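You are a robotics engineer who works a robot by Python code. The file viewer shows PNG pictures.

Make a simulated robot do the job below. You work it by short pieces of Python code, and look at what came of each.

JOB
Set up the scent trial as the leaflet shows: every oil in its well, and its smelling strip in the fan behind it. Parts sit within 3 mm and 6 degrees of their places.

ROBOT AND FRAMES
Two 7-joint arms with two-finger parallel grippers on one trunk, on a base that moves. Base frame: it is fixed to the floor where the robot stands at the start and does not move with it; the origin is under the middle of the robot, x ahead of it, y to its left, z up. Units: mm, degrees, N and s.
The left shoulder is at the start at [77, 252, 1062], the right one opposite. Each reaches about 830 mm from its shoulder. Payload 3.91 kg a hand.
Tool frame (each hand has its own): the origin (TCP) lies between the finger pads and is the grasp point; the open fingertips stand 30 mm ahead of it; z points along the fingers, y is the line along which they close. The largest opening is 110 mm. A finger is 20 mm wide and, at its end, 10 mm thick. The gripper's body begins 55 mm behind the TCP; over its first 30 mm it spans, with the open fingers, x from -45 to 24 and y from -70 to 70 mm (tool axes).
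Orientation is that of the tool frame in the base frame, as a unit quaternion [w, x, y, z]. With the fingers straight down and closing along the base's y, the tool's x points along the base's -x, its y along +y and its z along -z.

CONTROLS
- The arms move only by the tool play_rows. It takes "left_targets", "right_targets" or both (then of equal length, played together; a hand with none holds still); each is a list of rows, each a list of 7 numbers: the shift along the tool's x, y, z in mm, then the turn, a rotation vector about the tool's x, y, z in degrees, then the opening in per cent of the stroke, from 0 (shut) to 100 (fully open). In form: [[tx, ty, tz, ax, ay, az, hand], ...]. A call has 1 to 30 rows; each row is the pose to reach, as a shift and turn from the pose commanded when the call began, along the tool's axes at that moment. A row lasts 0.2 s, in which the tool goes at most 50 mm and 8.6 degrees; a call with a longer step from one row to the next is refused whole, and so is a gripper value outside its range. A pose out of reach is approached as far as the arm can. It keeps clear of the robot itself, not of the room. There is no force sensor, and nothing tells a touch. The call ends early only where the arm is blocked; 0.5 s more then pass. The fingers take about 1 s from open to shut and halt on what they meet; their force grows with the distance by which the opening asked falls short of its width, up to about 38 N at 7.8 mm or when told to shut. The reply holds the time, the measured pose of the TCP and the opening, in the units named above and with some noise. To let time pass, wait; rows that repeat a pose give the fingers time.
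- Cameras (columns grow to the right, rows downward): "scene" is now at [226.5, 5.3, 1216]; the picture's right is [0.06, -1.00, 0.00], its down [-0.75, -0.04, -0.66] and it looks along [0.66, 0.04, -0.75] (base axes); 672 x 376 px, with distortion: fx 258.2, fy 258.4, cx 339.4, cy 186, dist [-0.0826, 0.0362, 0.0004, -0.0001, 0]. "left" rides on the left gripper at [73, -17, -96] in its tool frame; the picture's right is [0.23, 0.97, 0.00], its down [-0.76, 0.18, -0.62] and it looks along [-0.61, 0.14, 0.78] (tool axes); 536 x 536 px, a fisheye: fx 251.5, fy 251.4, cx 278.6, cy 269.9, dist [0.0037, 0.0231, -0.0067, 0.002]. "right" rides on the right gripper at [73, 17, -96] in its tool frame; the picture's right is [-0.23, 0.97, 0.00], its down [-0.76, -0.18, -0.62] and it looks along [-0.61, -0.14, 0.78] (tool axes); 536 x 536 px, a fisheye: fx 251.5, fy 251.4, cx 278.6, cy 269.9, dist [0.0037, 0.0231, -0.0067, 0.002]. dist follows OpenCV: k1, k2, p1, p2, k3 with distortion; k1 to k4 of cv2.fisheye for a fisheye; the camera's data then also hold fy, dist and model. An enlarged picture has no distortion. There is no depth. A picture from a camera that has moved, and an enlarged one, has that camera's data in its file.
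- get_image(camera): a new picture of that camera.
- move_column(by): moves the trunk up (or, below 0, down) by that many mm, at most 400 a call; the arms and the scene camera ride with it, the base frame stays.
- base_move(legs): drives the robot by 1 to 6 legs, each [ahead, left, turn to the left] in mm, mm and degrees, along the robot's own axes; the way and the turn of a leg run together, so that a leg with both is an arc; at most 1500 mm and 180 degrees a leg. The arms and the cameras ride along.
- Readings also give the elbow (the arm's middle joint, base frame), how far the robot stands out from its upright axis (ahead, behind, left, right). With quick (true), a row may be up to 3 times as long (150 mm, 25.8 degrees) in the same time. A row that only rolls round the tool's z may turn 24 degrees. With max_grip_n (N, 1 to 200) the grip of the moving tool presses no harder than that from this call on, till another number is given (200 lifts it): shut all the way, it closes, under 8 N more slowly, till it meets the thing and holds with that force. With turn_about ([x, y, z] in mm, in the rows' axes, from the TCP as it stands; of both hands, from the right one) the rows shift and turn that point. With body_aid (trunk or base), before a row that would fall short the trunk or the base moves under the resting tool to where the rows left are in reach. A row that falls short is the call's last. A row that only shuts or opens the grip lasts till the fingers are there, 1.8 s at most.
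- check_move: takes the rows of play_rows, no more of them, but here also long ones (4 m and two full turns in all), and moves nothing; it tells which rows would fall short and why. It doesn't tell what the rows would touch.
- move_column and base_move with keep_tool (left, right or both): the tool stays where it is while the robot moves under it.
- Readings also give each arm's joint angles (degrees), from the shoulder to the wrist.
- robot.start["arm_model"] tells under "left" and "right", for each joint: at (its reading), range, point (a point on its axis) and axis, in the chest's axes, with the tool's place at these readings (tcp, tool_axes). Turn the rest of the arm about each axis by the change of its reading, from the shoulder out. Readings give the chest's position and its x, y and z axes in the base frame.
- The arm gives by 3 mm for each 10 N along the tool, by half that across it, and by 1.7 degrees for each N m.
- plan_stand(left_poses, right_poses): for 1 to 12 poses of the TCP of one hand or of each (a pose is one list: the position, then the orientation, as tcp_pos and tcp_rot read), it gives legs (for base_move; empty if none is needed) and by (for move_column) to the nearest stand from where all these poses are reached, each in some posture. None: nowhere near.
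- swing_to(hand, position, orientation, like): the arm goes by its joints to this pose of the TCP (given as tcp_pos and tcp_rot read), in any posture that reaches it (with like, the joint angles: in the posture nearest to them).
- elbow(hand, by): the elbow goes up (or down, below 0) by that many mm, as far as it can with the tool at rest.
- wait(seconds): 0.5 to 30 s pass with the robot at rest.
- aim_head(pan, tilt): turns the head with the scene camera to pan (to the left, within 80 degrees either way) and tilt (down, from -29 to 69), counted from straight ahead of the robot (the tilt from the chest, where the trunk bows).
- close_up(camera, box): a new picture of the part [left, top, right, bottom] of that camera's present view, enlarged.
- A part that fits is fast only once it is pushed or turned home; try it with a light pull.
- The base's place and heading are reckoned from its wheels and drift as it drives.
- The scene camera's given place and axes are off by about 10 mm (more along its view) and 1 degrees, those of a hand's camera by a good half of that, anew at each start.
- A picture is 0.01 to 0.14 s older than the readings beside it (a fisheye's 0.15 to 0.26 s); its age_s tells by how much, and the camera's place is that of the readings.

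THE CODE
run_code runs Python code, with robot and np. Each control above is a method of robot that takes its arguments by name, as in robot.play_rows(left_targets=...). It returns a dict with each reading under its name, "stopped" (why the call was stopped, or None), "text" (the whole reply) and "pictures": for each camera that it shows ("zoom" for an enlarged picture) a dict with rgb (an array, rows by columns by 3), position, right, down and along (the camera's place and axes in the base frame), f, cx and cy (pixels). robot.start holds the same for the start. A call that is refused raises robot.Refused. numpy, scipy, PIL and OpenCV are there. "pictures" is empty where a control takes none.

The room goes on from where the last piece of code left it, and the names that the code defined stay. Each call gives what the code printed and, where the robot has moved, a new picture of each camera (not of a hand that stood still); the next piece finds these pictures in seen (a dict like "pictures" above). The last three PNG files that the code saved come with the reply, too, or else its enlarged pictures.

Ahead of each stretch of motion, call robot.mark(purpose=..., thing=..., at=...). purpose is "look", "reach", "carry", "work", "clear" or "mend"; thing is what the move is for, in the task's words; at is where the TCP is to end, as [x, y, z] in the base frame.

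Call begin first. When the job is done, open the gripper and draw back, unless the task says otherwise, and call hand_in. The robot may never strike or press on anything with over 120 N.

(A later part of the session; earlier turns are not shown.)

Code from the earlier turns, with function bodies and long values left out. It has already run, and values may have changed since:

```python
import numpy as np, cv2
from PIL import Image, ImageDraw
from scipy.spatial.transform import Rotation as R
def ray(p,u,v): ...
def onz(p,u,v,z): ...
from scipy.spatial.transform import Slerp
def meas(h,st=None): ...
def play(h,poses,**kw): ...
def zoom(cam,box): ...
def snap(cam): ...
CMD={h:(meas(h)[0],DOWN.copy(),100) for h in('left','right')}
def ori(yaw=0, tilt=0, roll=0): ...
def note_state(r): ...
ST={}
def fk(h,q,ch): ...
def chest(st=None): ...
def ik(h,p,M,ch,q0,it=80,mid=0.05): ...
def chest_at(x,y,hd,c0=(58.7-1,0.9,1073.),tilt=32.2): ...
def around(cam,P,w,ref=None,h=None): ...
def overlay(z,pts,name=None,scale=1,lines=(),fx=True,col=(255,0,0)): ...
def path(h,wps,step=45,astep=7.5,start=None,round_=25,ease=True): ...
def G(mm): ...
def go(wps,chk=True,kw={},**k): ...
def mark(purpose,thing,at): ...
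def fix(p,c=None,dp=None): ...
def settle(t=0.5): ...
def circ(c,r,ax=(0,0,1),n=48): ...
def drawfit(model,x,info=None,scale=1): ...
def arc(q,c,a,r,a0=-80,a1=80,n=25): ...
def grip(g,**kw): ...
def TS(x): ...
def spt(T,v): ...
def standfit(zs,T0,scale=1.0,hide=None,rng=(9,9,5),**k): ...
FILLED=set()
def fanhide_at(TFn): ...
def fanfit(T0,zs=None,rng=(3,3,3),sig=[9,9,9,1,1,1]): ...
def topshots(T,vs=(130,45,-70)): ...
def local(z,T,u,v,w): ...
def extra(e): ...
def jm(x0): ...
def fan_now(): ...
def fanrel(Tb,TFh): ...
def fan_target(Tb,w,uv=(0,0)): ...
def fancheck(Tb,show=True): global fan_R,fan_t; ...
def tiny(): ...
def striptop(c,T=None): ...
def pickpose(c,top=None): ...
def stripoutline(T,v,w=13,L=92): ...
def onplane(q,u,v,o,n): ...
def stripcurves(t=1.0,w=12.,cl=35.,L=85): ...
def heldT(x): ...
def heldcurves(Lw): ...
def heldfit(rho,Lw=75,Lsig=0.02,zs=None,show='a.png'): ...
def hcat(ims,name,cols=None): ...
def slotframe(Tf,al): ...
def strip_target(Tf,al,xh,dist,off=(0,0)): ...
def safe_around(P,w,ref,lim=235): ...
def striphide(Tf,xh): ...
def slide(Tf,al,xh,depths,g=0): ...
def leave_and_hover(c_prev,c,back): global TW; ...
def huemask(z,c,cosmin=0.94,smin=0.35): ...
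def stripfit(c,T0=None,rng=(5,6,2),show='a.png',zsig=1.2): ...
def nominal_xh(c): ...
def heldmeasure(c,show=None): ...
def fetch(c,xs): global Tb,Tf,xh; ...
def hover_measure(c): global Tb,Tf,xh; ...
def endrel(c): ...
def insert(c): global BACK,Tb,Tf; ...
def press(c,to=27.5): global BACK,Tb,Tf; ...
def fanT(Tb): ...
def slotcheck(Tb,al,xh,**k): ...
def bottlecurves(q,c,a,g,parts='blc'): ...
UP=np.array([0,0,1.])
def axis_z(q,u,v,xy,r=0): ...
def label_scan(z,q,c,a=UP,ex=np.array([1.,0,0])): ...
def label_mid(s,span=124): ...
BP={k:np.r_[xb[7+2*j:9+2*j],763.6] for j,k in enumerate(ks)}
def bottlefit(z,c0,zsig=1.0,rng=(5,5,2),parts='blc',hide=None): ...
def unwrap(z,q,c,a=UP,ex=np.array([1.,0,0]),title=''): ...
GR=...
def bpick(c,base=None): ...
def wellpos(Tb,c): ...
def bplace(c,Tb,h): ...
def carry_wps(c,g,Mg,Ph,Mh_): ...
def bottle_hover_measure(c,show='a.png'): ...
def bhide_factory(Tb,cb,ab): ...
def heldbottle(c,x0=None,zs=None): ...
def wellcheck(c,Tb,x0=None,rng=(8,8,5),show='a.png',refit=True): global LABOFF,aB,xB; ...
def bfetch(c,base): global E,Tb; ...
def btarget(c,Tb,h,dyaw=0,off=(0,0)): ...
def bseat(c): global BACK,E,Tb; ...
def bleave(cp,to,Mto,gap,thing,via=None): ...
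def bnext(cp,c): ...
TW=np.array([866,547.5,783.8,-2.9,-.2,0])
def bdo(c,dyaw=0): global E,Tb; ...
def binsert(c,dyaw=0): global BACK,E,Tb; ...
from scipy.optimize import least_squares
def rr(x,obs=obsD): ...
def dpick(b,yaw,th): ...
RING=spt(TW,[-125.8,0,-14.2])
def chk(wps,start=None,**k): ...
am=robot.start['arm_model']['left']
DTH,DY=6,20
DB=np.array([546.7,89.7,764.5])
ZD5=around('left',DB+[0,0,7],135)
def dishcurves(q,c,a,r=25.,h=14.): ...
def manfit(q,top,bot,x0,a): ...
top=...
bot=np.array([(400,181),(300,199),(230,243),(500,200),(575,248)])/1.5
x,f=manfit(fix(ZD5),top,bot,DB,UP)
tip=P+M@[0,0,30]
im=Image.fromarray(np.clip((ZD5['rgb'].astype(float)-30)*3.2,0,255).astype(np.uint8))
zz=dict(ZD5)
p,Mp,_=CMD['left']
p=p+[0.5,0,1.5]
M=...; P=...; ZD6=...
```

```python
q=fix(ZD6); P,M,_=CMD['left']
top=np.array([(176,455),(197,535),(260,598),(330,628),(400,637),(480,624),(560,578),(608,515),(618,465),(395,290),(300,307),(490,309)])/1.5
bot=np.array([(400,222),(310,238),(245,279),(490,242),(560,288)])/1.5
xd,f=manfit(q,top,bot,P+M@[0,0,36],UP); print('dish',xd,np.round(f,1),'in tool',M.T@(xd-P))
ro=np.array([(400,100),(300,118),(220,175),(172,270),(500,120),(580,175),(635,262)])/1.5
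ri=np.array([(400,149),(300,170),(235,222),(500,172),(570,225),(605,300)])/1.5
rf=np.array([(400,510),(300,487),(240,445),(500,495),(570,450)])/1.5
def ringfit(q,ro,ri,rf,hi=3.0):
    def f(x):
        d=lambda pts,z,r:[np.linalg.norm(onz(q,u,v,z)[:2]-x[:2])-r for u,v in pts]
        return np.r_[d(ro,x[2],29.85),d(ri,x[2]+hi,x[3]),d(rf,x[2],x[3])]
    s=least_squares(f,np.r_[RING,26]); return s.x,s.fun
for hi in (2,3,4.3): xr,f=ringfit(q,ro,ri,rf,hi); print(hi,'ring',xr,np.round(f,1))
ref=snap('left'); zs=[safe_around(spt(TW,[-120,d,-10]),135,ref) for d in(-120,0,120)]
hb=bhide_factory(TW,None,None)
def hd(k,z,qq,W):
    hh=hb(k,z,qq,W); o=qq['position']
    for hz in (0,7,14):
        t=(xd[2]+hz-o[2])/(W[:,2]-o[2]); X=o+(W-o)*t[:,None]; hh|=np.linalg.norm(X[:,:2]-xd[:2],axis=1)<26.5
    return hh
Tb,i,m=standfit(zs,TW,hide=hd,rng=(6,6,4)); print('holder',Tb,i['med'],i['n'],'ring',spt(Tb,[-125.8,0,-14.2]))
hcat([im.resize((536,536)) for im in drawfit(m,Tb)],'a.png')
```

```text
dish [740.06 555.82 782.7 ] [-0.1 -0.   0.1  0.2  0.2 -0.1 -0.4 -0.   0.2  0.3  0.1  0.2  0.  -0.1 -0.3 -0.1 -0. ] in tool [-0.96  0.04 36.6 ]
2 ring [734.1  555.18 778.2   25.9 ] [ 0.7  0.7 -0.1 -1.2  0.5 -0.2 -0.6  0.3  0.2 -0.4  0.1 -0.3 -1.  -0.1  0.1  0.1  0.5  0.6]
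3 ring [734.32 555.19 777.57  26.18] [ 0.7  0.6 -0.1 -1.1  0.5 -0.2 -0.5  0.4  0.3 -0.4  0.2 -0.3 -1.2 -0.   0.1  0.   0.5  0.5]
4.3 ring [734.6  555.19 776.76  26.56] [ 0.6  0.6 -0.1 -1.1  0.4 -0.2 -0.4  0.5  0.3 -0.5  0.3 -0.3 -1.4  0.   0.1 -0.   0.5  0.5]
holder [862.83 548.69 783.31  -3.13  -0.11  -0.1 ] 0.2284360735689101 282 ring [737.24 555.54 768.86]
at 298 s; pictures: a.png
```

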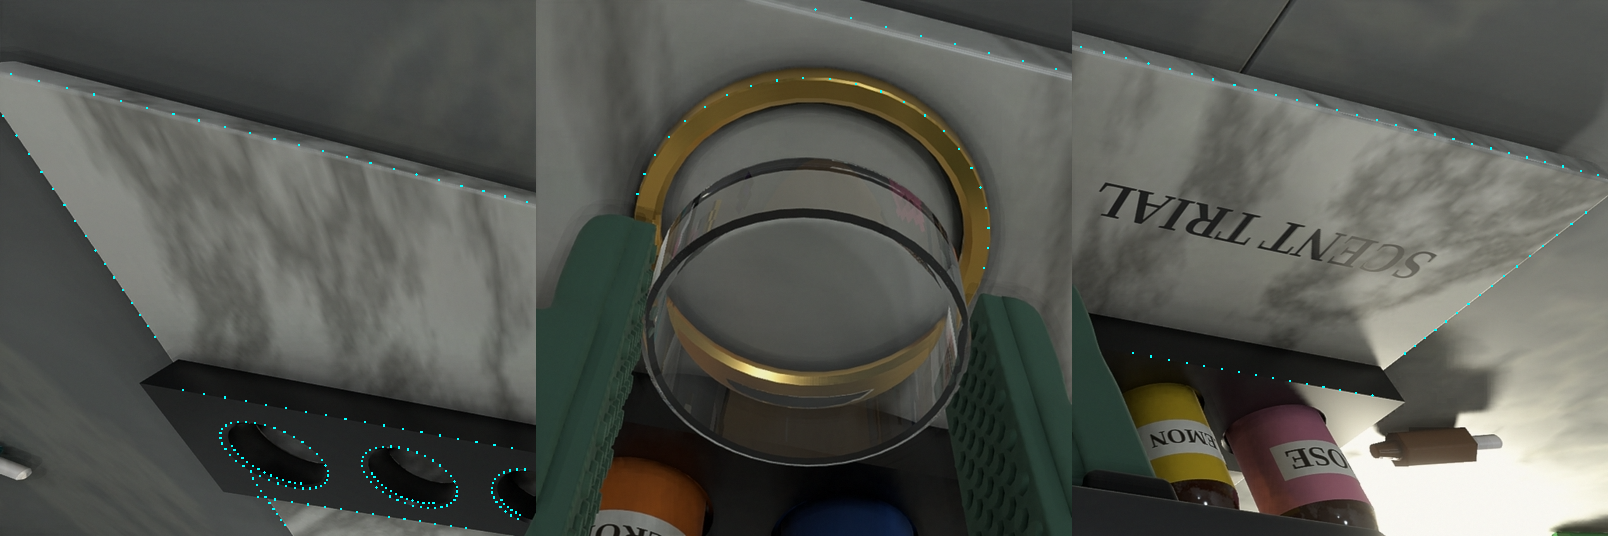

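```python
z0=768.86
for nm,pts in (('outer near',ro),('inner near',ri),('inner far',rf)):
    for h in (0,1.5,3,4.3):
        X=np.array([onz(q,u,v,z0+h)[:2] for u,v in pts]); print(nm,h,np.round(np.linalg.norm(X-[737.24,555.54],axis=1),1))
zz=around('left',RING,110); im=Image.fromarray(np.clip((zz['rgb'].astype(float)-10)*1.7,0,255).astype(np.uint8)).resize((1072,1072),Image.LANCZOS); im.save('a.png')
```

```text
outer near 0 [29.8 30.  29.8 29.9 29.7 29.6 30.2]
outer near 1.5 [30.4 30.5 30.1 29.8 30.3 30.  30.2]
outer near 3 [31.1 31.1 30.5 29.7 30.9 30.4 30.3]
outer near 4.3 [31.6 31.5 30.8 29.7 31.4 30.8 30.4]
inner near 0 [24.1 24.6 25.  24.3 25.  25.9]
inner near 1.5 [24.8 25.1 25.3 24.9 25.3 25.8]
inner near 3 [25.5 25.7 25.6 25.5 25.7 25.8]
inner near 4.3 [26.1 26.2 25.9 26.  26.  25.8]
inner far 0 [30.8 30.5 29.8 31.  30.2]
inner far 1.5 [29.5 29.3 28.8 29.8 29.3]
inner far 3 [28.2 28.1 27.9 28.6 28.4]
inner far 4.3 [27.  27.1 27.1 27.6 27.7]
at 298 s; pictures: a.png
```

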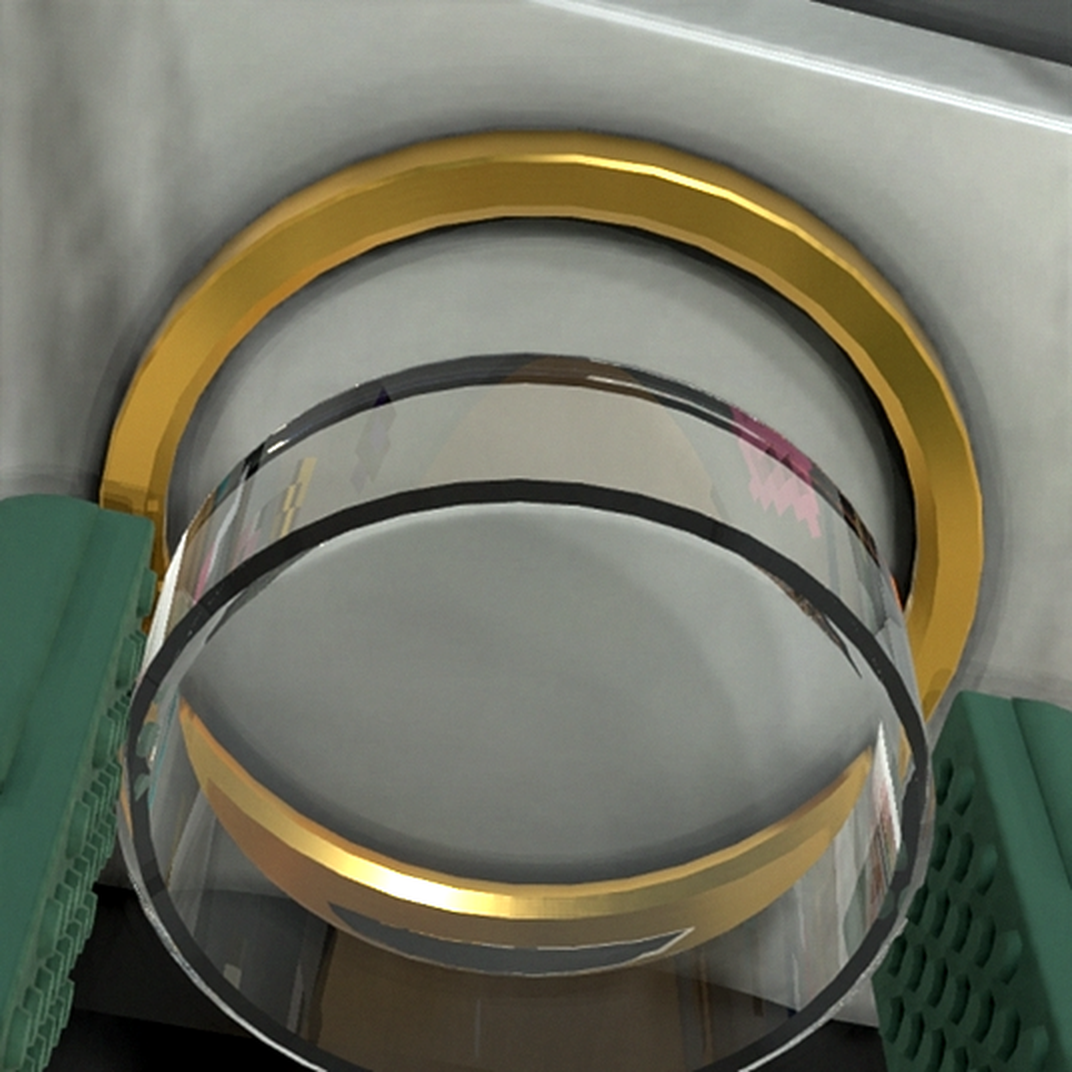

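```python
DT=M.T@(xd-P)
def dishcheck(Tb,rng=(3,3,3)):
    global xd
    P,M,_=CMD['left']; xd=P+M@DT; ref=snap('left'); zs=[safe_around(spt(Tb,[-120,d,-10]),135,ref) for d in(-120,0,120)]
    Tb,i,m=standfit(zs,Tb,hide=hd,rng=rng); rc=spt(Tb,[-125.8,0,-14.2]); print('holder',Tb,round(i['med'],2),i['n'],'\ndish - ring',xd-rc)
    z=around('left',rc+[0,0,6],125,ref); overlay(z,[],'a.png',lines=[circ(rc,29.85),circ(xd,25.15),circ(xd+[0,0,14.15],25)],scale=1.6)
    return Tb,xd-rc
e=xd-spt(Tb,[-125.8,0,-14.2]); P,M,_=CMD['left']
mark('carry','glass dish',P-e)
play('left',[(P+[-e[0]*.6,-e[1]*.6,-4],M,0),(P+[-e[0]*.85,-e[1]*.85,-7.5],M,0)]); settle(); Tb,e=dishcheck(Tb)
```

```text
left t 298.5 pos [730.8 554.9 812.8] err [-2.09 -0.89  1.3 ] rot err [ 0.25 -0.2   0.37] gap 49.3 J [102.6, 125.6, -120.7, 120.8, 67.6, -49.5, 45.5]
settled [730.9 555.  812.8] err [-1.99 -0.79  1.3 ] [ 0.36 -0.2   0.38] gap 49.3
holder [863.28 547.98 783.01  -3.14  -0.13  -0.09] 0.27 269 
dish - ring [-0.03  0.73  6.68]
at 299 s; pictures: scene, left, a.png
```

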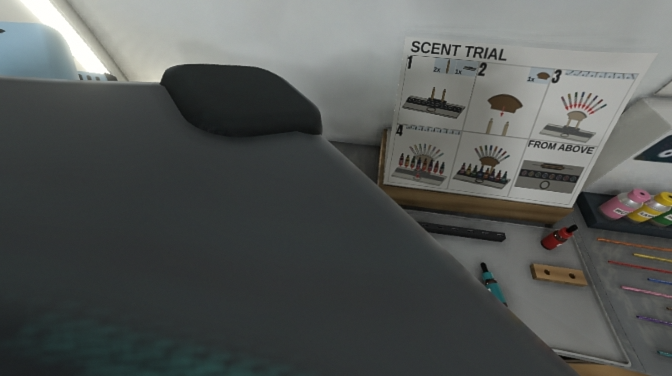

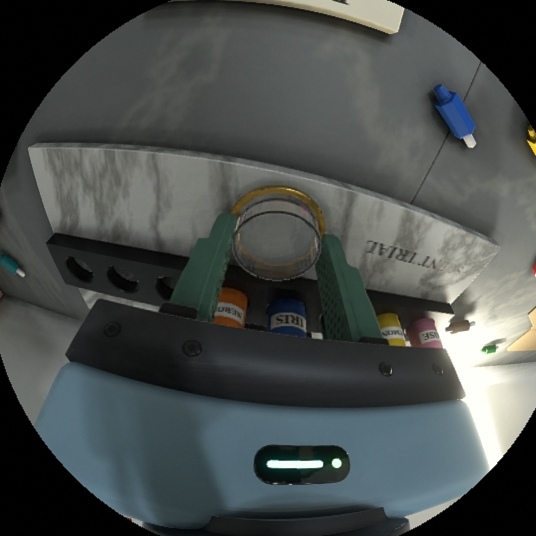

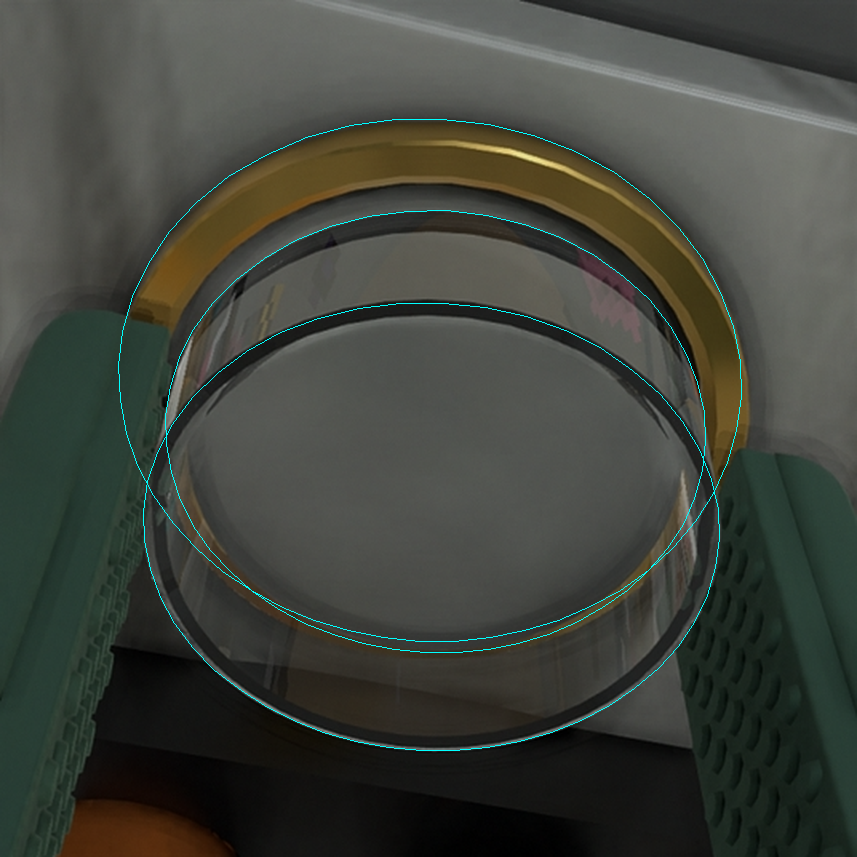

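```python
P,M,_=CMD['left']
play('left',[(P+[0,-.2,-3],M,0),(P+[0,-.25,-6],M,0),(P+[0,-.25,-7.4],M,0)]); settle(); Tb,e=dishcheck(Tb)
```

```text
left t 299.7 pos [731.3 555.3 808.7] err [-1.59 -0.24  4.6 ] rot err [ 0.37 -0.2   0.26] gap 49.3 J [102.9, 124.8, -121.8, 120.3, 66.8, -48.8, 46.3]
settled [731.3 555.3 808.7] err [-1.59 -0.24  4.6 ] [ 0.37 -0.2   0.26] gap 49.3
holder [863.43 548.86 780.44  -3.07  -0.04  -0.1 ] 0.27 241 
dish - ring [-0.15 -0.24  1.66]
at 300 s; pictures: scene, left, a.png
```

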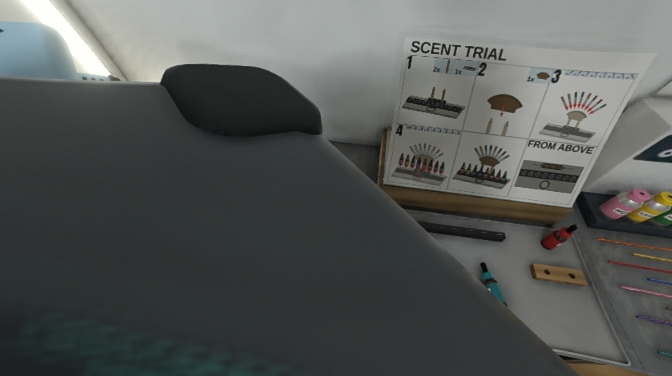

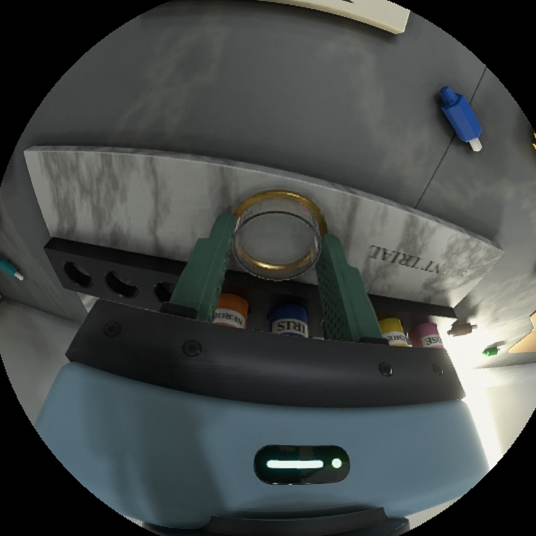

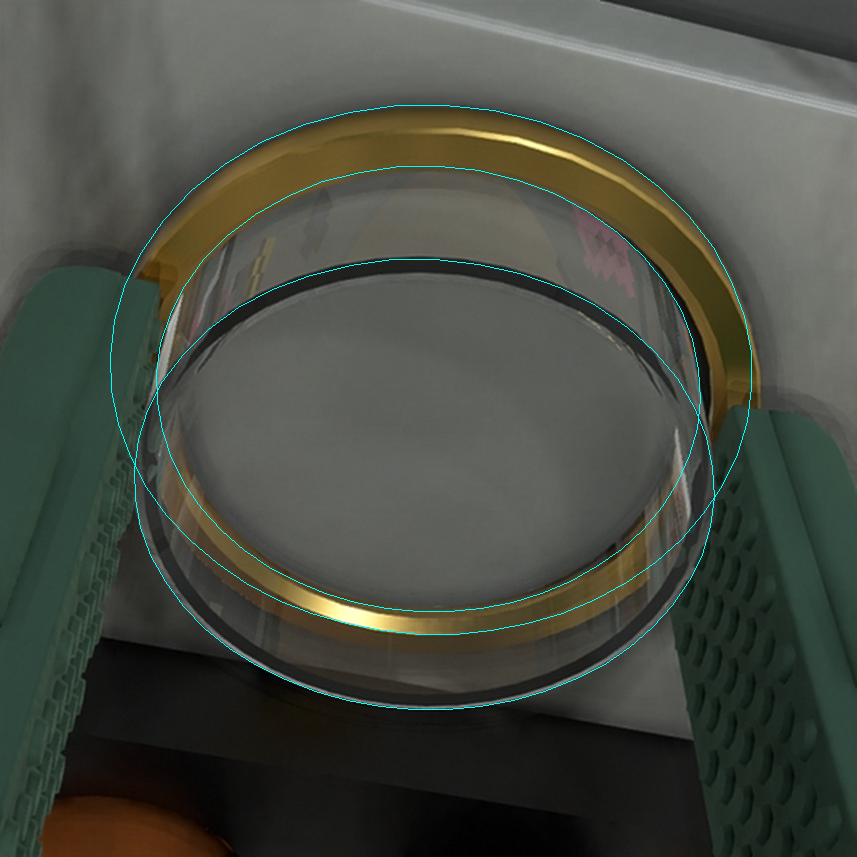

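```python
q0=np.array(ST['left_joint angles']); ch=chest(); print(ch, chest_at(217,244.7,-45.9))
P,M,_=CMD['left']; r=ik('left',P,M,ch,q0); print(r)
print({k:ST[k] for k in ST if ('base' in k or 'chest' in k or 'stands' in k) and len(k)<40})
import time; t=time.time(); ik('left',P+[0,-100,0],M,ch,q0); print(time.time()-t)
```

```text
(array([ 241.2,  219.6, 1182.1]), array([[ 0.64,  0.72,  0.27],
       [-0.66,  0.7 , -0.28],
       [-0.39,  0.  ,  0.92]])) (array([ 257.8 ,  203.89, 1073.  ]), array([[ 0.59,  0.72,  0.37],
       [-0.61,  0.7 , -0.38],
       [-0.53,  0.  ,  0.85]]))
(array([ 32.07, 115.4 , -82.66, 119.41,  57.23, -13.97,  78.45]), np.float64(2.5525671562823496e-05), np.float64(24.585098522300612), array([[ 384.26,  333.61, 1174.45],
       [ 434.32,  382.54, 1174.49],
       [ 493.94,  450.55, 1216.77],
       [ 648.  ,  612.18, 1289.65],
       [ 684.36,  607.58, 1193.59],
       [ 712.99,  556.6 ,  993.07],
       [ 718.76,  556.28,  938.41]]))
{'stands out': [391.0, 280.0, 637.0, 636.0], 'chest position': [241.2, 219.6, 1182.1], 'chest axes': [[0.6446, -0.6593, -0.387], [0.7152, 0.6989, 0.0005], [0.2702, -0.2771, 0.9221]]}
0.06360816955566406
at 300 s; pictures: none, as the robot has not moved
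```

```python
CH=lambda b,dz=0:chest_at(*b,c0=(34.9,0,1182.1+dz),tilt=22.8)
def tealpick(th,gz=21.,base=np.array([495,-108,777.5]),az=11,up=0):
    a=np.array([np.cos(np.radians(az)),np.sin(np.radians(az)),0]); M=ori(az,-th); return base+a*61.3+[0,0,up]-M@[0,0,gz],M
def capp(b,yaw,tilt,gz=23.): M=ori(yaw,tilt); return b+[0,0,61.3]-M@[0,0,gz],M
qa=np.array([94,32,-106,121,60,-82,161.]); qb=np.array([103,125,-120,120,67,-49,46.])
def feas(b,pose,q,dz=0):
    r=ik('left',*pose,CH(b,dz),q); return (round(r[2]) if r[1]<1e-2 else -99),r[0]
W=lambda c,h=-12:wellpos(TW,c)+[0,0,h]
for b in [(217,244.7,-45.9),(217,155,-45.9),(217,120,-45.9),(240,140,-30),(230,100,-20),(250,50,0)]:
    o=[]
    for nm,pose,q in [('redP',capp(BP['red'],28,18),qa),('redW',capp(W('red'),-36,18),qb),('vioP',capp(BP['violet'],-15,12),qa),('vioW',capp(W('violet'),-3,12),qb),
        ('tP45',tealpick(45),qa),('tW75',capp(W('teal'),75,45),qb),('tW45',capp(W('teal'),45,45),qb),('tW20',capp(W('teal'),20,45),qb)]:
        m,qq=feas(b,pose,q); o.append('%s %d(j6 %d j7 %d)'%(nm,m,qq[5],qq[6]))
    print(b,' | '.join(o))
```

```text
(217, 244.7, -45.9) redP -99(j6 -82 j7 109) | redW 19(j6 -22 j7 44) | vioP -99(j6 -88 j7 132) | vioW 22(j6 -32 j7 69) | tP45 38(j6 -77 j7 90) | tW75 -99(j6 -108 j7 166) | tW45 -99(j6 -103 j7 147) | tW20 7(j6 -88 j7 134)
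(217, 155, -45.9) redP -99(j6 -88 j7 126) | redW -99(j6 -10 j7 3) | vioP -99(j6 -93 j7 139) | vioW 26(j6 -15 j7 46) | tP45 41(j6 -73 j7 96) | tW75 12(j6 -101 j7 160) | tW45 -99(j6 -90 j7 146) | tW20 -99(j6 -72 j7 135)
(217, 120, -45.9) redP -99(j6 -89 j7 135) | redW -99(j6 -17 j7 -13) | vioP -99(j6 -94 j7 140) | vioW 25(j6 -17 j7 28) | tP45 42(j6 -72 j7 96) | tW75 -99(j6 -96 j7 158) | tW45 -99(j6 -84 j7 143) | tW20 -99(j6 -66 j7 135)
(240, 140, -30) redP -99(j6 -78 j7 98) | redW 27(j6 -32 j7 13) | vioP -99(j6 -89 j7 132) | vioW 30(j6 -43 j7 46) | tP45 36(j6 -77 j7 91) | tW75 -99(j6 -105 j7 158) | tW45 -99(j6 -98 j7 134) | tW20 10(j6 -79 j7 119)
(230, 100, -20) redP -99(j6 -90 j7 115) | redW 38(j6 -47 j7 0) | vioP -99(j6 -88 j7 124) | vioW 40(j6 -56 j7 34) | tP45 29(j6 -80 j7 84) | tW75 -99(j6 -102 j7 149) | tW45 -99(j6 -94 j7 125) | tW20 18(j6 -75 j7 103)
(250, 50, 0) redP -99(j6 -92 j7 111) | redW 51(j6 -64 j7 -11) | vioP -99(j6 -86 j7 111) | vioW 45(j6 -69 j7 21) | tP45 -99(j6 -86 j7 74) | tW75 -99(j6 -97 j7 138) | tW45 -99(j6 -90 j7 111) | tW20 30(j6 -72 j7 82)
at 300 s; pictures: none, as the robot has not moved
```

```python
RG=np.array(am['range']); print([type(x) for x in fk('left',q0,ch)])
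def ik2(pose,ch,q,mg=6):
    p,M=pose[:2]; lo,hi=RG[:,0]+mg,RG[:,1]-mg
    def f(x):
        o=fk('left',x,ch); return np.r_[o[0]-p,3*R.from_matrix(o[1]@M.T).as_rotvec(degrees=True),0.004*(x-q)]
    s=least_squares(f,np.clip(q,lo+1,hi-1),bounds=(lo,hi),max_nfev=40); return np.linalg.norm(s.fun[:6]),s.x
for b in [(217,244.7,-45.9),(217,155,-45.9),(217,120,-45.9),(240,140,-30),(230,100,-20)]:
    o=[]
    for nm,pose,q in [('redP',capp(BP['red'],28,18),qa),('redW',capp(W('red'),-36,18),qb),('vioP',capp(BP['violet'],-15,12),qa),('vioW',capp(W('violet'),-3,12),qb),
        ('tP45',tealpick(45),qa),('tW75',capp(W('teal'),75,45),qb),('tW45',capp(W('teal'),45,45),qb)]:
        m,qq=ik2(pose,CH(b),q); o.append('%s %.0f %s'%(nm,m,np.round(qq).astype(int).tolist()))
    print(b,'\n   '+'\n   '.join(o))
```

```text
[<class 'numpy.ndarray'>, <class 'numpy.ndarray'>, <class 'numpy.ndarray'>, <class 'numpy.ndarray'>]
(217, 244.7, -45.9) 
   redP 46 [98, -17, -90, 25, 63, -77, 119]
   redW 0 [104, 117, -113, 125, 67, -46, 25]
   vioP 0 [98, 18, -102, 116, 61, -90, 132]
   vioW 0 [107, 118, -113, 122, 66, -58, 55]
   tP45 0 [81, 17, -78, 63, 108, -73, 90]
   tW75 1 [86, 75, -95, 115, 59, -109, 166]
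   tW45 0 [98, 81, -115, 129, 37, -101, 151]
(217, 155, -45.9) 
   redP 0 [99, -8, -95, 42, 69, -88, 127]
   redW 0 [101, 127, -112, 117, 81, -41, 2]
   vioP 0 [99, 28, -108, 133, 57, -90, 141]
   vioW 0 [103, 127, -112, 114, 75, -51, 36]
   tP45 0 [79, 34, -83, 85, 110, -66, 94]
   tW75 0 [104, 89, -119, 120, 53, -100, 161]
   tW45 0 [108, 99, -130, 132, 27, -92, 142]
(217, 120, -45.9) 
   redP 0 [100, 1, -97, 59, 70, -90, 135]
   redW 0 [107, 131, -114, 113, 85, -45, -9]
   vioP 5 [90, 33, -102, 138, 52, -98, 138]
   vioW 0 [103, 129, -112, 110, 79, -50, 28]
   tP45 0 [75, 39, -79, 92, 106, -67, 95]
   tW75 0 [106, 95, -122, 120, 49, -98, 157]
   tW45 0 [114, 108, -134, 132, 22, -89, 134]
(240, 140, -30) 
   redP 40 [95, -17, -90, 49, 58, -84, 126]
   redW 0 [108, 106, -112, 117, 76, -48, 8]
   vioP 0 [95, 13, -104, 125, 56, -94, 130]
   vioW 0 [109, 106, -112, 114, 71, -57, 41]
   tP45 0 [78, 13, -80, 72, 103, -76, 91]
   tW75 0 [100, 68, -111, 114, 54, -105, 159]
   tW45 0 [97, 77, -113, 128, 30, -97, 139]
(230, 100, -20) 
   redP 56 [93, -17, -90, 58, 55, -81, 124]
   redW 0 [111, 91, -113, 106, 82, -48, 1]
   vioP 0 [96, 12, -105, 125, 56, -91, 122]
   vioW 0 [111, 90, -112, 104, 77, -57, 35]
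   tP45 0 [80, 6, -83, 66, 104, -81, 85]
   tW75 0 [101, 58, -109, 105, 52, -103, 149]
   tW45 0 [97, 69, -109, 120, 30, -92, 130]
at 300 s; pictures: none, as the robot has not moved
```

```python
P,M,_=CMD['left']; P=P+[0,0,2.6]; up=np.array([738,535,905.])
mark('clear','glass dish',up)
play('left',[(P,M,0),(P,M,G(58))],max_grip_n=200)
go([(P+[0,0,30],M,G(58)),(up,ori(0,12),G(45))],round_=30); settle()
ref=snap('left'); zs=[safe_around(spt(TW,[-90,d,0]),125,ref) for d in(-110,0,110)]
def hd2(k,z,qq,W_): return bhide_factory(TW,None,None)(k,z,qq,W_)
Tb,i,m=standfit(zs,TW,hide=hd2,rng=(6,6,4)); rc=spt(Tb,[-125.8,0,-14.2]); print(Tb,i['med'],i['n'],rc)
ZD7=around('left',rc+[0,0,7],85,ref); overlay(ZD7,[],'a.png',lines=[circ(rc,29.85),circ(rc+[0,0,14.15],25)],scale=1.6)
print([k for k in ST if 'base' in k and len(k)<60])
```

```text
left t 300.9 pos [731.2 555.3 808.5] err [-1.69 -0.24  1.8 ] rot err [ 0.36 -0.32  0.26] gap 57.7 J [102.7, 124.9, -121.7, 120.5, 66.7, -48.7, 46.4]
left t 302.5 pos [734.  535.3 906.6] err [-4.   0.3  1.6] rot err [ 0.22 -0.29  0.14] gap 45.3 J [100.9, 134.7, -103.8, 133.1, 70.4, -59.8, 49.4]
settled [734.  535.3 906.6] err [-4.   0.3  1.6] [ 0.22 -0.29  0.14] gap 45.3
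[866.36 547.81 782.58  -2.88   0.11  -0.1 ] 0.3272952339130476 338 [740.69 554.11 768.6 ]
[]
at 303 s; pictures: scene, left, a.png
```

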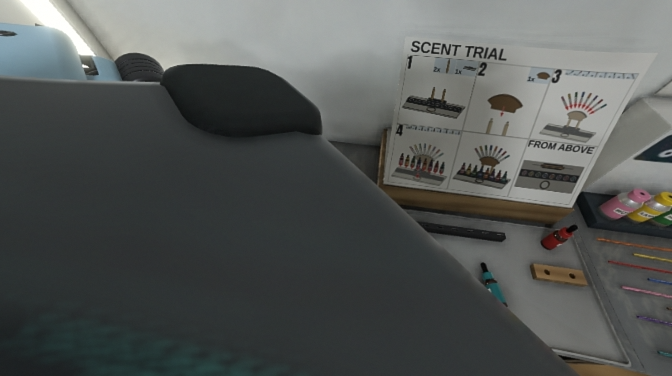

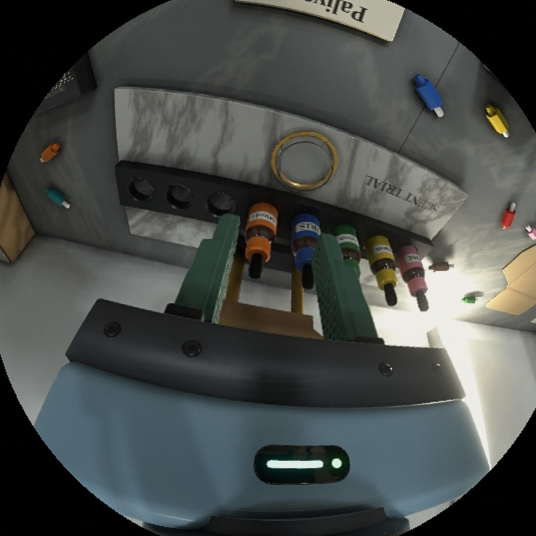

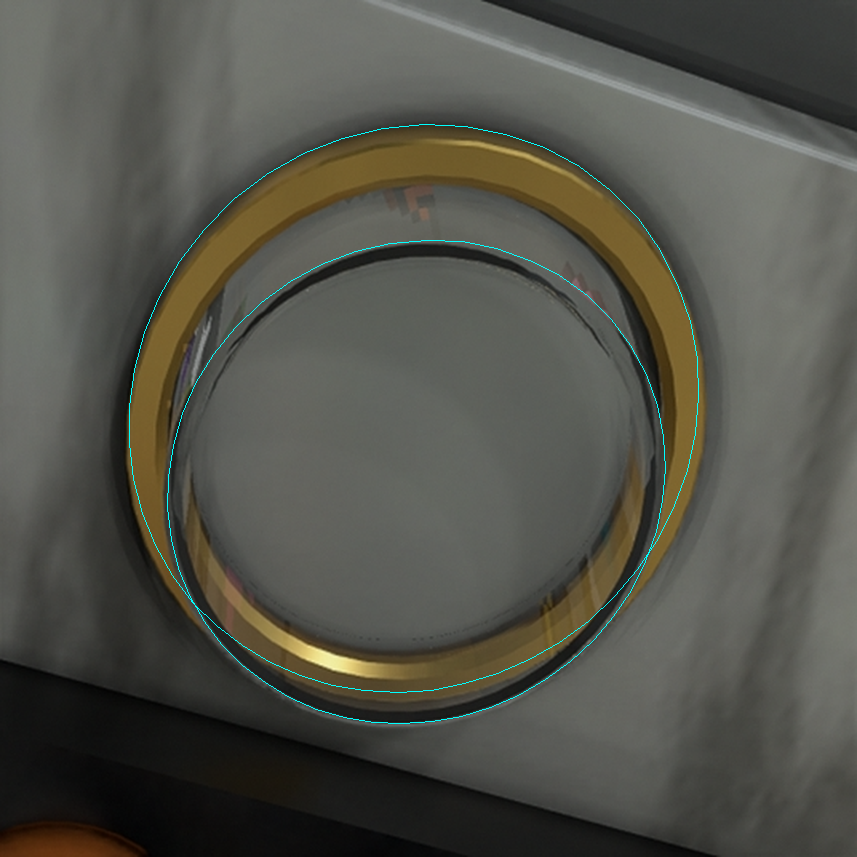

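```python
Tb0=Tb.copy(); ch0=chest(); P0m,M0m=meas('left'); CMD0=CMD['left']
h=np.radians(-45.7); d=np.array([0,-90.]); leg=[d@[np.cos(h),np.sin(h)],d@[-np.sin(h),np.cos(h)],0]
mark('reach','red oil bottle',CMD0[0]+[0,-90,0])
r=robot.base_move(legs=[[float(v) for v in leg]]); note_state(r); print(r['text'][:700]); print(r['stopped'])
print(ch0,chest(),P0m,meas('left')[0])
```

```text
t: 304.8
left_tcp_pos: [734.0, 445.7, 906.4]
left_tcp_rot: [0.107, 0.0, 0.994, 0.002]
left_finger_gap: 45.3
left_joint angles: [100.9, 134.6, -103.9, 133.0, 70.3, -59.8, 49.5]
left_elbow: [470.7, 621.8, 1211.3]
right_tcp_pos: [188.2, -343.9, 1186.5]
right_tcp_rot: [-0.001, 0.388, 0.922, 0.0]
right_finger_gap: 110.0
right_joint angles: [143.4, 75.5, -84.7, 120.8, -63.7, 115.1, -128.3]
right_elbow: [-84.3, -345.8, 1234.2]
trunk travel left (down, up): [-435.0, 79.0]
robot x, y, heading: [216.1, 156.6, -45.8]
stands out: [391.0, 280.0, 620.0, 635.0]
chest position: [240.0, 131.2, 1183.5]
chest axes: [[0.6429, -0.6608, -0.3874], [0.7167, 0.6974, -0.0004], [0.2704, -0.2774, 0.9219]]
head pan, til
None
(array([ 241.7,  219. , 1182.6]), array([[ 0.64,  0.72,  0.27],
       [-0.66,  0.7 , -0.28],
       [-0.39,  0.  ,  0.92]])) (array([ 240. ,  131.2, 1183.5]), array([[ 0.64,  0.72,  0.27],
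       [-0.66,  0.7 , -0.28],
       [-0.39, -0.  ,  0.92]])) [734.  535.3 906.6] [734.  445.7 906.4]
at 305 s; pictures: scene, right, left
```

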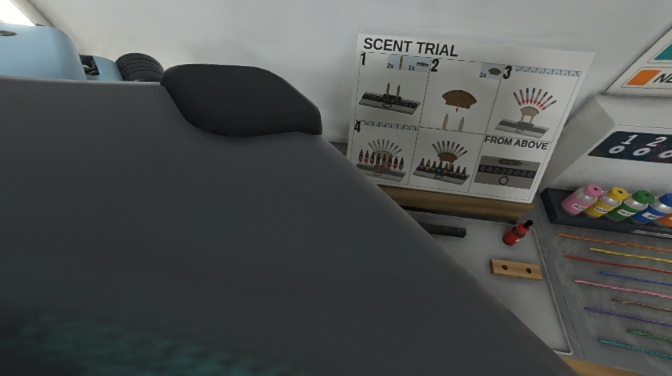

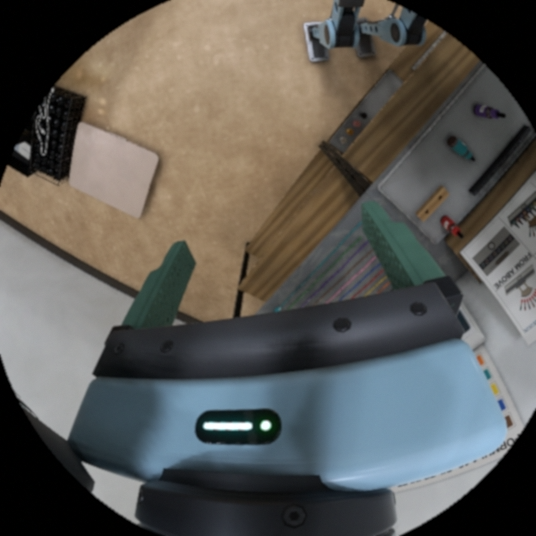

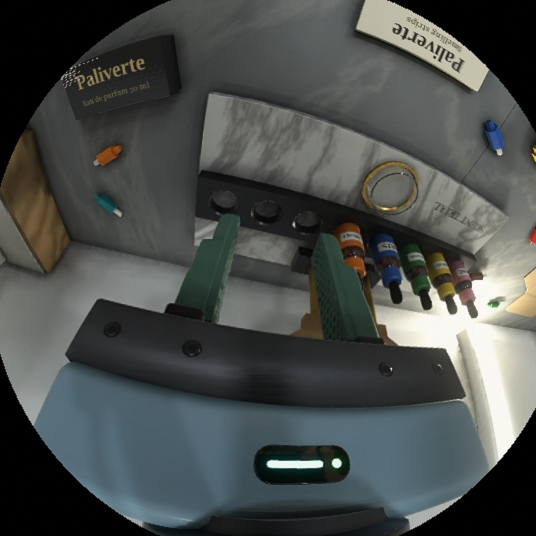

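```python
CMD['left']=(CMD0[0]+[0,-89.6,0],CMD0[1],CMD0[2])
ref=snap('left'); zs=[safe_around(spt(TW,[-90,d,0]),125,ref) for d in(-130,-30,80)]
Tb,i,m=standfit(zs,Tb0,hide=hd2,rng=(8,8,4)); print(Tb0,Tb,i['med'],i['n'])
hcat([im.resize((400,400)) for im in drawfit(m,Tb)],'a.png')
# tie the commanded pose to the holder as it was seen before the move
Z=R.from_euler('z',Tb0[3]-Tb[3],degrees=True).as_matrix(); P,M,g=CMD['left']; Pn=Tb0[:3]+Z@(P-Tb[:3]); Pn[2]=P[2]; print('correction',Pn-P,Tb0[3]-Tb[3])
```

```text
[866.36 547.81 782.58  -2.88   0.11  -0.1 ] [866.82 548.89 782.69  -2.75   0.11  -0.13] 0.30113678367317737 443
correction [-0.7  -0.79  0.  ] -0.13254019104806014
at 305 s; pictures: a.png
```

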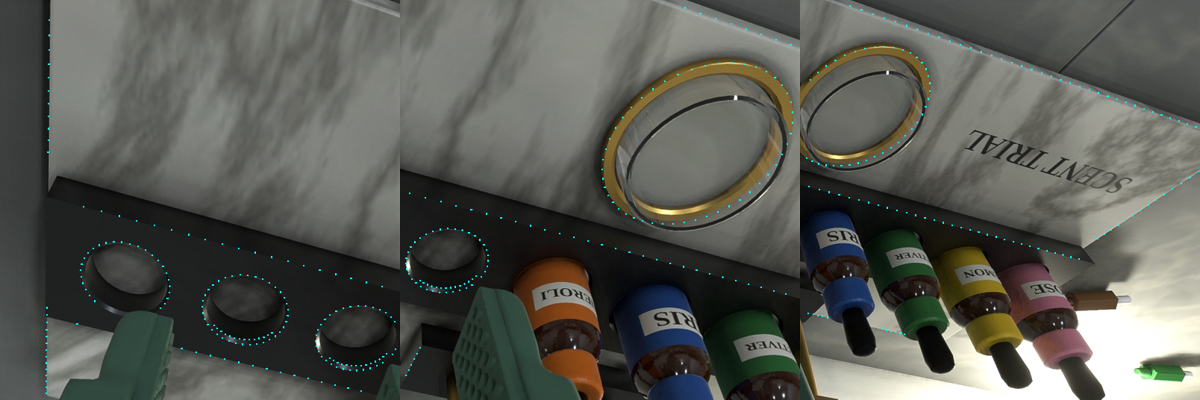

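```python
CMD['left']=(Pn,M,g)
zs1=zoom('scene',[330,10,630,240]); zr1=zoom('right',[400,80,536,350]); zl1=zoom('left',[0,60,200,300])
print([z['rgb'].shape for z in (zs1,zr1,zl1)])
hcat([Image.fromarray(z['rgb']) for z in (zs1,zr1,zl1)],'a.png')
```

```text
[(378, 672, 3), (536, 536, 3), (536, 536, 3)]
at 305 s; pictures: a.png
```

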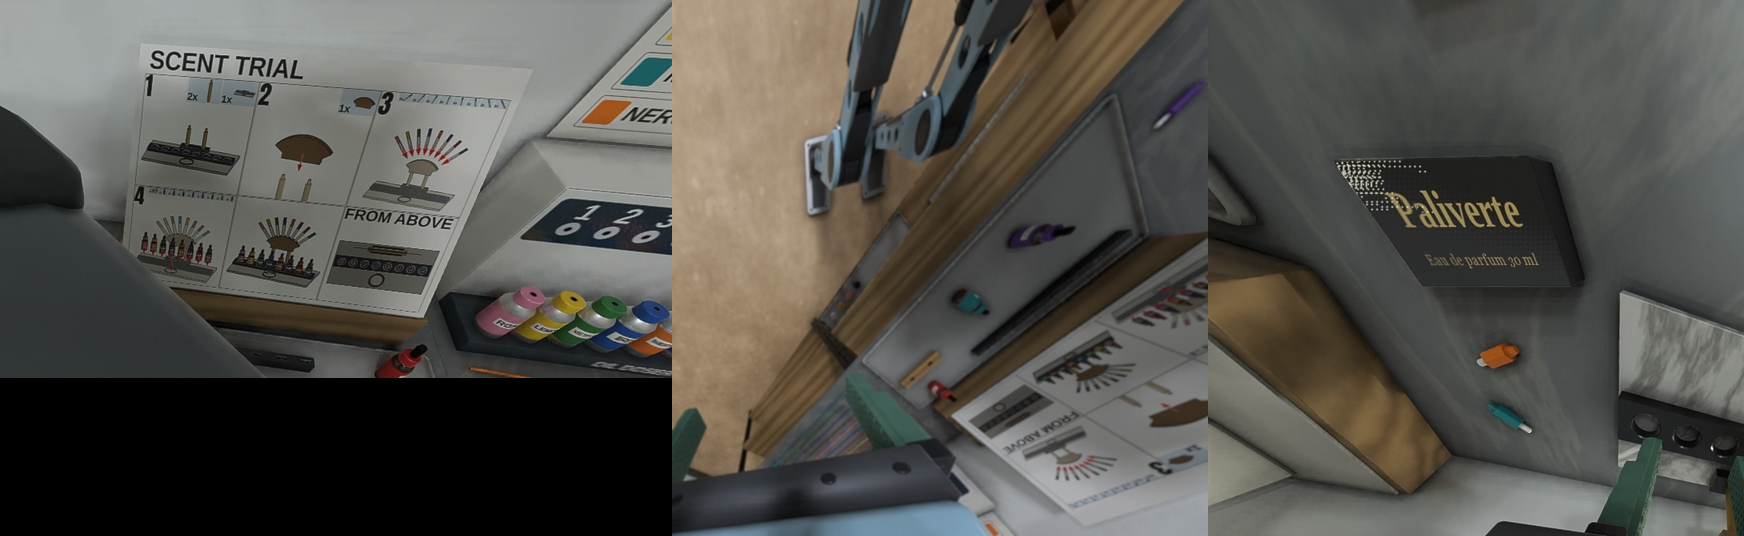

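```python
qs,qr,ql=fix(zs1),fix(zr1),fix(zl1)
def tri2(obs):
    A=np.zeros((3,3)); b=np.zeros(3); L=[]
    for q,u,v in obs:
        d=q['along']+q['right']*(u-q['cx'])/q['f']+q['down']*(v-q['cy'])/q['f']; d/=np.linalg.norm(d); N=np.eye(3)-np.outer(d,d); A+=N; b+=N@q['position']; L.append((N,q['position']))
    X=np.linalg.solve(A,b); return X,[round(np.linalg.norm(N@(X-o)),1) for N,o in L]
print('bottom right',tri2([(qs,425,318),(qr,950-672,416)]))
print('top right',tri2([(qs,532,70),(qr,1088-672,526)]))
print('red tip',tri2([(qs,424,349),(qr,955-672,400)]))
BR=tri2([(qs,425,318),(qr,950-672,416)])[0]; TR=tri2([(qs,532,70),(qr,1088-672,526)])[0]
print('top left',onz(qs,141,44,TR[2]))
for zz in (800,815,831): print('stand corner',zz,onz(ql,1274-1208,277,zz),onz(ql,1409-1208,493,zz))
print('stand foot',onz(ql,1315-1208,274,761),onz(ql,1452-1208,456,761))
print('box',[onz(ql,u-1208,v,785) for u,v in((1334,160),(1530,156),(1568,286),(1424,286))])
```

```text
bottom right (array([ 707.72, -288.52,  836.38]), [np.float64(0.1), np.float64(0.1)])
top right (array([ 857.88, -291.91, 1096.  ]), [np.float64(1.2), np.float64(1.2)])
red tip (array([ 646.09, -254.59,  858.07]), [np.float64(0.5), np.float64(0.5)])
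top left [ 874.72  124.15 1096.  ]
stand corner 800 [729.85 166.55 800.  ] [977.58  82.01 800.  ]
stand corner 815 [722.85 188.15 815.  ] [950.11 110.59 815.  ]
stand corner 831 [715.39 211.18 831.  ] [920.81 141.08 831.  ]
stand foot [738.41 144.43 761.  ] [928.34 135.73 761.  ]
box [array([670.84, 232.9 , 785.  ]), array([647.28, 333.55, 785.  ]), array([695.5 , 341.98, 785.  ]), array([718.19, 244.95, 785.  ])]
at 305 s; pictures: none, as the robot has not moved
```

```python
def boxpts(x,y,z,st=8):
    g=[np.linspace(a,b,max(2,int(np.ceil((b-a)/st))+1)) for a,b in(x,y,z)]; X=np.stack(np.meshgrid(*g,indexing='ij'),-1).reshape(-1,3)
    on=np.zeros(len(X),bool)
    for k,(a,b) in enumerate((x,y,z)): on|=(X[:,k]==a)|(X[:,k]==b)
    return X[on]
HB=np.r_[boxpts((-45,24),(-70,70),(-85,-55)),boxpts((-50,50),(-72,72),(-150,-85),12),boxpts((-50,50),(-50,50),(-240,-150),14),boxpts((50,98),(-45,15),(-125,-72),10)]
def handpts(gap):
    h=gap/2; f=np.r_[boxpts((-10,10),(h,h+10),(5,30),5),boxpts((-12,12),(h,h+20),(-55,5),6)]; return f,np.r_[f*[1,-1,1],f]
def dcap(X,a,b,r):
    d=b-a; t=np.clip((X-a)@d/(d@d),0,1); return np.linalg.norm(X-a-t[:,None]*d,axis=1)-r
def dbot(X,b,a=UP): return np.minimum(np.minimum(dcap(X,b+a*10,b+a*42,14),dcap(X,b+a*55,b+a*61,10.5)),dcap(X,b+a*68,b+a*84,6.5))
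def dbox(X,o,M_,lo,hi):
    L=(X-o)@M_; d=np.maximum(np.array(lo)-L,L-np.array(hi)); return np.linalg.norm(np.maximum(d,0),axis=1)+np.minimum(d.max(1),0)
Ml=R.from_euler('z',-2.4,degrees=True).as_matrix(); Ml2=Ml@R.from_euler('y',30,degrees=True).as_matrix()
TEALB=np.array([495,-108,777.5]); TEALA=np.array([np.cos(np.radians(11)),np.sin(np.radians(11)),0])
TRAY={'violet':(np.array([512,7,764.]),UP),'red':(np.array([648,-256.5,764.]),UP),'teal':(TEALB,TEALA)}
def obst(X,skip=()):
    o,Ms=TS(TW); d={}
    d['leaflet']=dbox(X,np.array([708,-288,836.]),Ml2,(0,-5,0),(30,420,302)); d['stand']=dbox(X,np.array([708,-288,836.]),Ml,(0,-15,-80),(220,435,2))
    d['box']=dbox(X,np.array([683,288,761.]),R.from_euler('z',13,degrees=True).as_matrix(),(-27,-53,0),(27,53,28))
    d['rail']=dbox(X,np.array([665,0,761.]),Ml,(-14,-180,0),(14,150,22))
    d['floor']=X[:,2]-764; d['fan']=dbox(X,o,Ms,(-9,-95,60),(9,95,136))
    d['strips']=np.min([dcap(X,spt(TW,[0,0,40.7]),spt(TW,[0,181*np.sin(a),40.7+181*np.cos(a)]),6) for a in np.radians(np.linspace(-56,56,15))],0)
    for k in FILLED: d['well%d'%k]=dbot(X,spt(TW,[-63,(4.5-k)*44,-13]))
    for k,(b,a) in TRAY.items(): d[k]=dbot(X,b,a)
    return {k:v.min() for k,v in d.items() if k not in skip}
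def clear(poses,held=None,skip=(),lim=30):
    out={}
    for i,(p,M,g) in enumerate(poses):
        X=np.r_[HB,handpts(max(g*1.1,20))[1]]
        if held is not None: X=np.r_[X,held]
        for k,v in obst(p+X@M.T,skip).items():
            if v<out.get(k,(lim,))[0]: out[k]=(round(float(v),1),i)
    return out
def botpts(c0,a): return np.concatenate([circ(c0+a*s,r,a,12) for s,r in((0,14),(15,14),(30,14),(45,14),(60,10.5),(75,6.5),(90,6))])
def sw(wps,start=None,**k): return path('left',wps,start=start,step=12,astep=2,**k)
BP['red']=np.array([649,-256.5,763.8])
g,Mg=bpick('red'); P,M,_=CMD['left']
wR=[([745,300,935],ori(3,8),G(40)),([705,140,935],ori(8,8),G(36)),([665,20,930],ori(14,12),G(36)),(g+[2,45,78],ori(25,17),G(36)),(g+[0,0,48],Mg,G(36))]
print(chk(wR+[(g,Mg,G(32))],round_=40)); print(clear(sw(wR,round_=40)))
Ph,Mh_=bplace('red',TW,11); print(Ph)
def carry_wps(c,g,Mg,Ph,Mh_):
    yw=lambda M:np.degrees(np.arctan2(-M[0,1],M[1,1])); y0,y1=yw(Mg),yw(Mh_); yy=lambda f:y0+(y1-y0)*f; zt=g[2]+100
    w=[(np.r_[g[:2],zt-(30 if c=='red' else 45)],Mg,0)]
    if g[1]<-100: w+=[([650,-80,zt],ori(yy(.2),14),0)]
    w+=[([665,40,zt],ori(yy(.35),10),0),([715,160,zt],ori(yy(.5),8),0),([755,300,zt+5],ori(yy(.75),10),0)]
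    return w+[(np.r_[Ph[0]-8,Ph[1]-22,zt+8],Mh_,0),(Ph+[0,0,35],Mh_,0),(Ph,Mh_,0)]
wC=carry_wps('red',g,Mg,Ph,Mh_); th=np.radians(18); a0=np.array([-np.sin(th),0,-np.cos(th)]); hb_=botpts(np.array([0,0,23.])-61.3*a0,a0)
print(clear(sw(wC,start=(g,Mg,0),round_=40),hb_,skip=('red',)))
print(chk(wR+[(g,Mg,G(32))]+wC,round_=40))
```

```text
every row is in reach
{'red': (17.4, 60)}
[789.8  447.05 877.24]
{'floor': (4.5, 0), 'leaflet': (24.9, 39), 'stand': (25.6, 40), 'strips': (2.2, 69), 'fan': (22.5, 71)}
every row is in reach
at 305 s; pictures: scene
```

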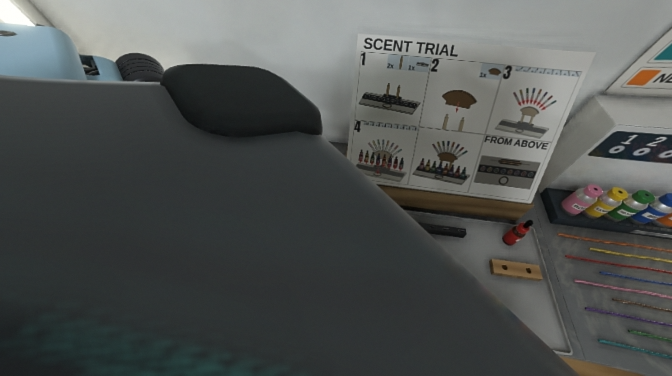

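```python
def heldpts(tilt): th=np.radians(tilt); a0=np.array([-np.sin(th),0,-np.cos(th)]); return botpts(np.array([0,0,23.])-61.3*a0,a0)
for gr in [(24,30),(24,36),(26,34),(22,40)]:
    GR['red']=gr; g,Mg=bpick('red'); Ph,Mh_=bplace('red',TW,11); Ps,_=bplace('red',TW,-15)
    wR=[([745,300,935],ori(3,8),G(40)),([705,140,935],ori(8,8),G(36)),([665,20,930],ori(14,12),G(36)),(g+[2,45,78],ori(gr[1]-3,gr[0]-2),G(36)),(g+[0,0,48],Mg,G(36))]
    wC=carry_wps('red',g,Mg,Ph,Mh_)+[(Ps,Mh_,0)]
    print(gr,chk(wR+[(g,Mg,G(32))],round_=20),'|',chk(wR+[(g,Mg,G(32))]+wC,round_=20)); print('   ',clear(sw(wC,start=(g,Mg,0),round_=40),heldpts(gr[0]),skip=('red','floor')))
    print('   ',[np.round(ik2(pp,chest(),qq)[1]).tolist() for pp,qq in(((g,Mg),qa),((Ph,Mh_),qb))])
```

```text
(24, 30) every row is in reach | every row is in reach
    {'leaflet': (29.9, 40), 'stand': (27.9, 40), 'strips': (11.9, 70), 'fan': (9.0, 73)}
    [[99.0, -14.0, -100.0, 34.0, 68.0, -90.0, 127.0], [104.0, 132.0, -112.0, 120.0, 80.0, -39.0, 1.0]]
(24, 36) every row is in reach | every row is in reach
    {'leaflet': (29.2, 40), 'stand': (27.8, 41), 'strips': (17.9, 71), 'fan': (14.9, 73)}
    [[97.0, -17.0, -90.0, 26.0, 60.0, -93.0, 128.0], [102.0, 131.0, -111.0, 122.0, 74.0, -38.0, 13.0]]
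(26, 34) every row is in reach | every row is in reach
    {'stand': (28.9, 40), 'strips': (18.6, 71), 'fan': (15.7, 73)}
    [[96.0, -17.0, -90.0, 27.0, 57.0, -93.0, 127.0], [102.0, 132.0, -112.0, 121.0, 75.0, -35.0, 9.0]]
(22, 40) every row is in reach | every row is in reach
    {'leaflet': (27.2, 40), 'stand': (26.8, 41), 'strips': (19.2, 71), 'fan': (16.2, 73)}
    [[97.0, -17.0, -90.0, 25.0, 62.0, -92.0, 130.0], [102.0, 130.0, -110.0, 122.0, 72.0, -41.0, 20.0]]
at 305 s; pictures: scene
```

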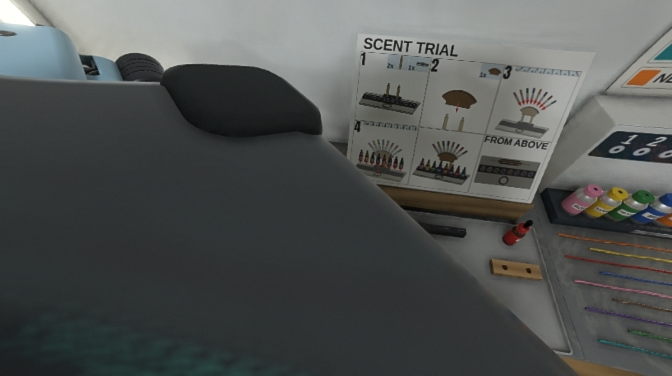

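```python
c='red'; GR['red']=gr=(24,35); g,Mg=bpick('red')
wR=[([745,300,935],ori(3,8),G(40)),([705,140,935],ori(8,8),G(36)),([665,20,930],ori(14,12),G(36)),(g+[2,45,78],ori(gr[1]-3,gr[0]-2),G(36)),(g+[0,0,48],Mg,G(36))]
mark('reach','red oil bottle',g)
if go(wR,round_=40) is not None:
    settle(); base=bottle_hover_measure(c)
```

```text
left t 308.9 pos [ 635.8 -260.8  893.7] err [-5.54  1.07 -0.41] rot err [ 0.45 -0.32 -0.17] gap 36.1 J [103.2, -13.0, -95.7, 37.4, 69.0, -97.1, 132.1]
settled [ 636.2 -260.8  893.5] err [-5.14  1.07 -0.61] [ 0.33 -0.33 -0.23] gap 36.1
red base [ 656.66 -256.39  766.65] med 0.35 121 label [-184, None, -139] expected 176.5 306.5
at 309 s; pictures: scene, left, a.png
```

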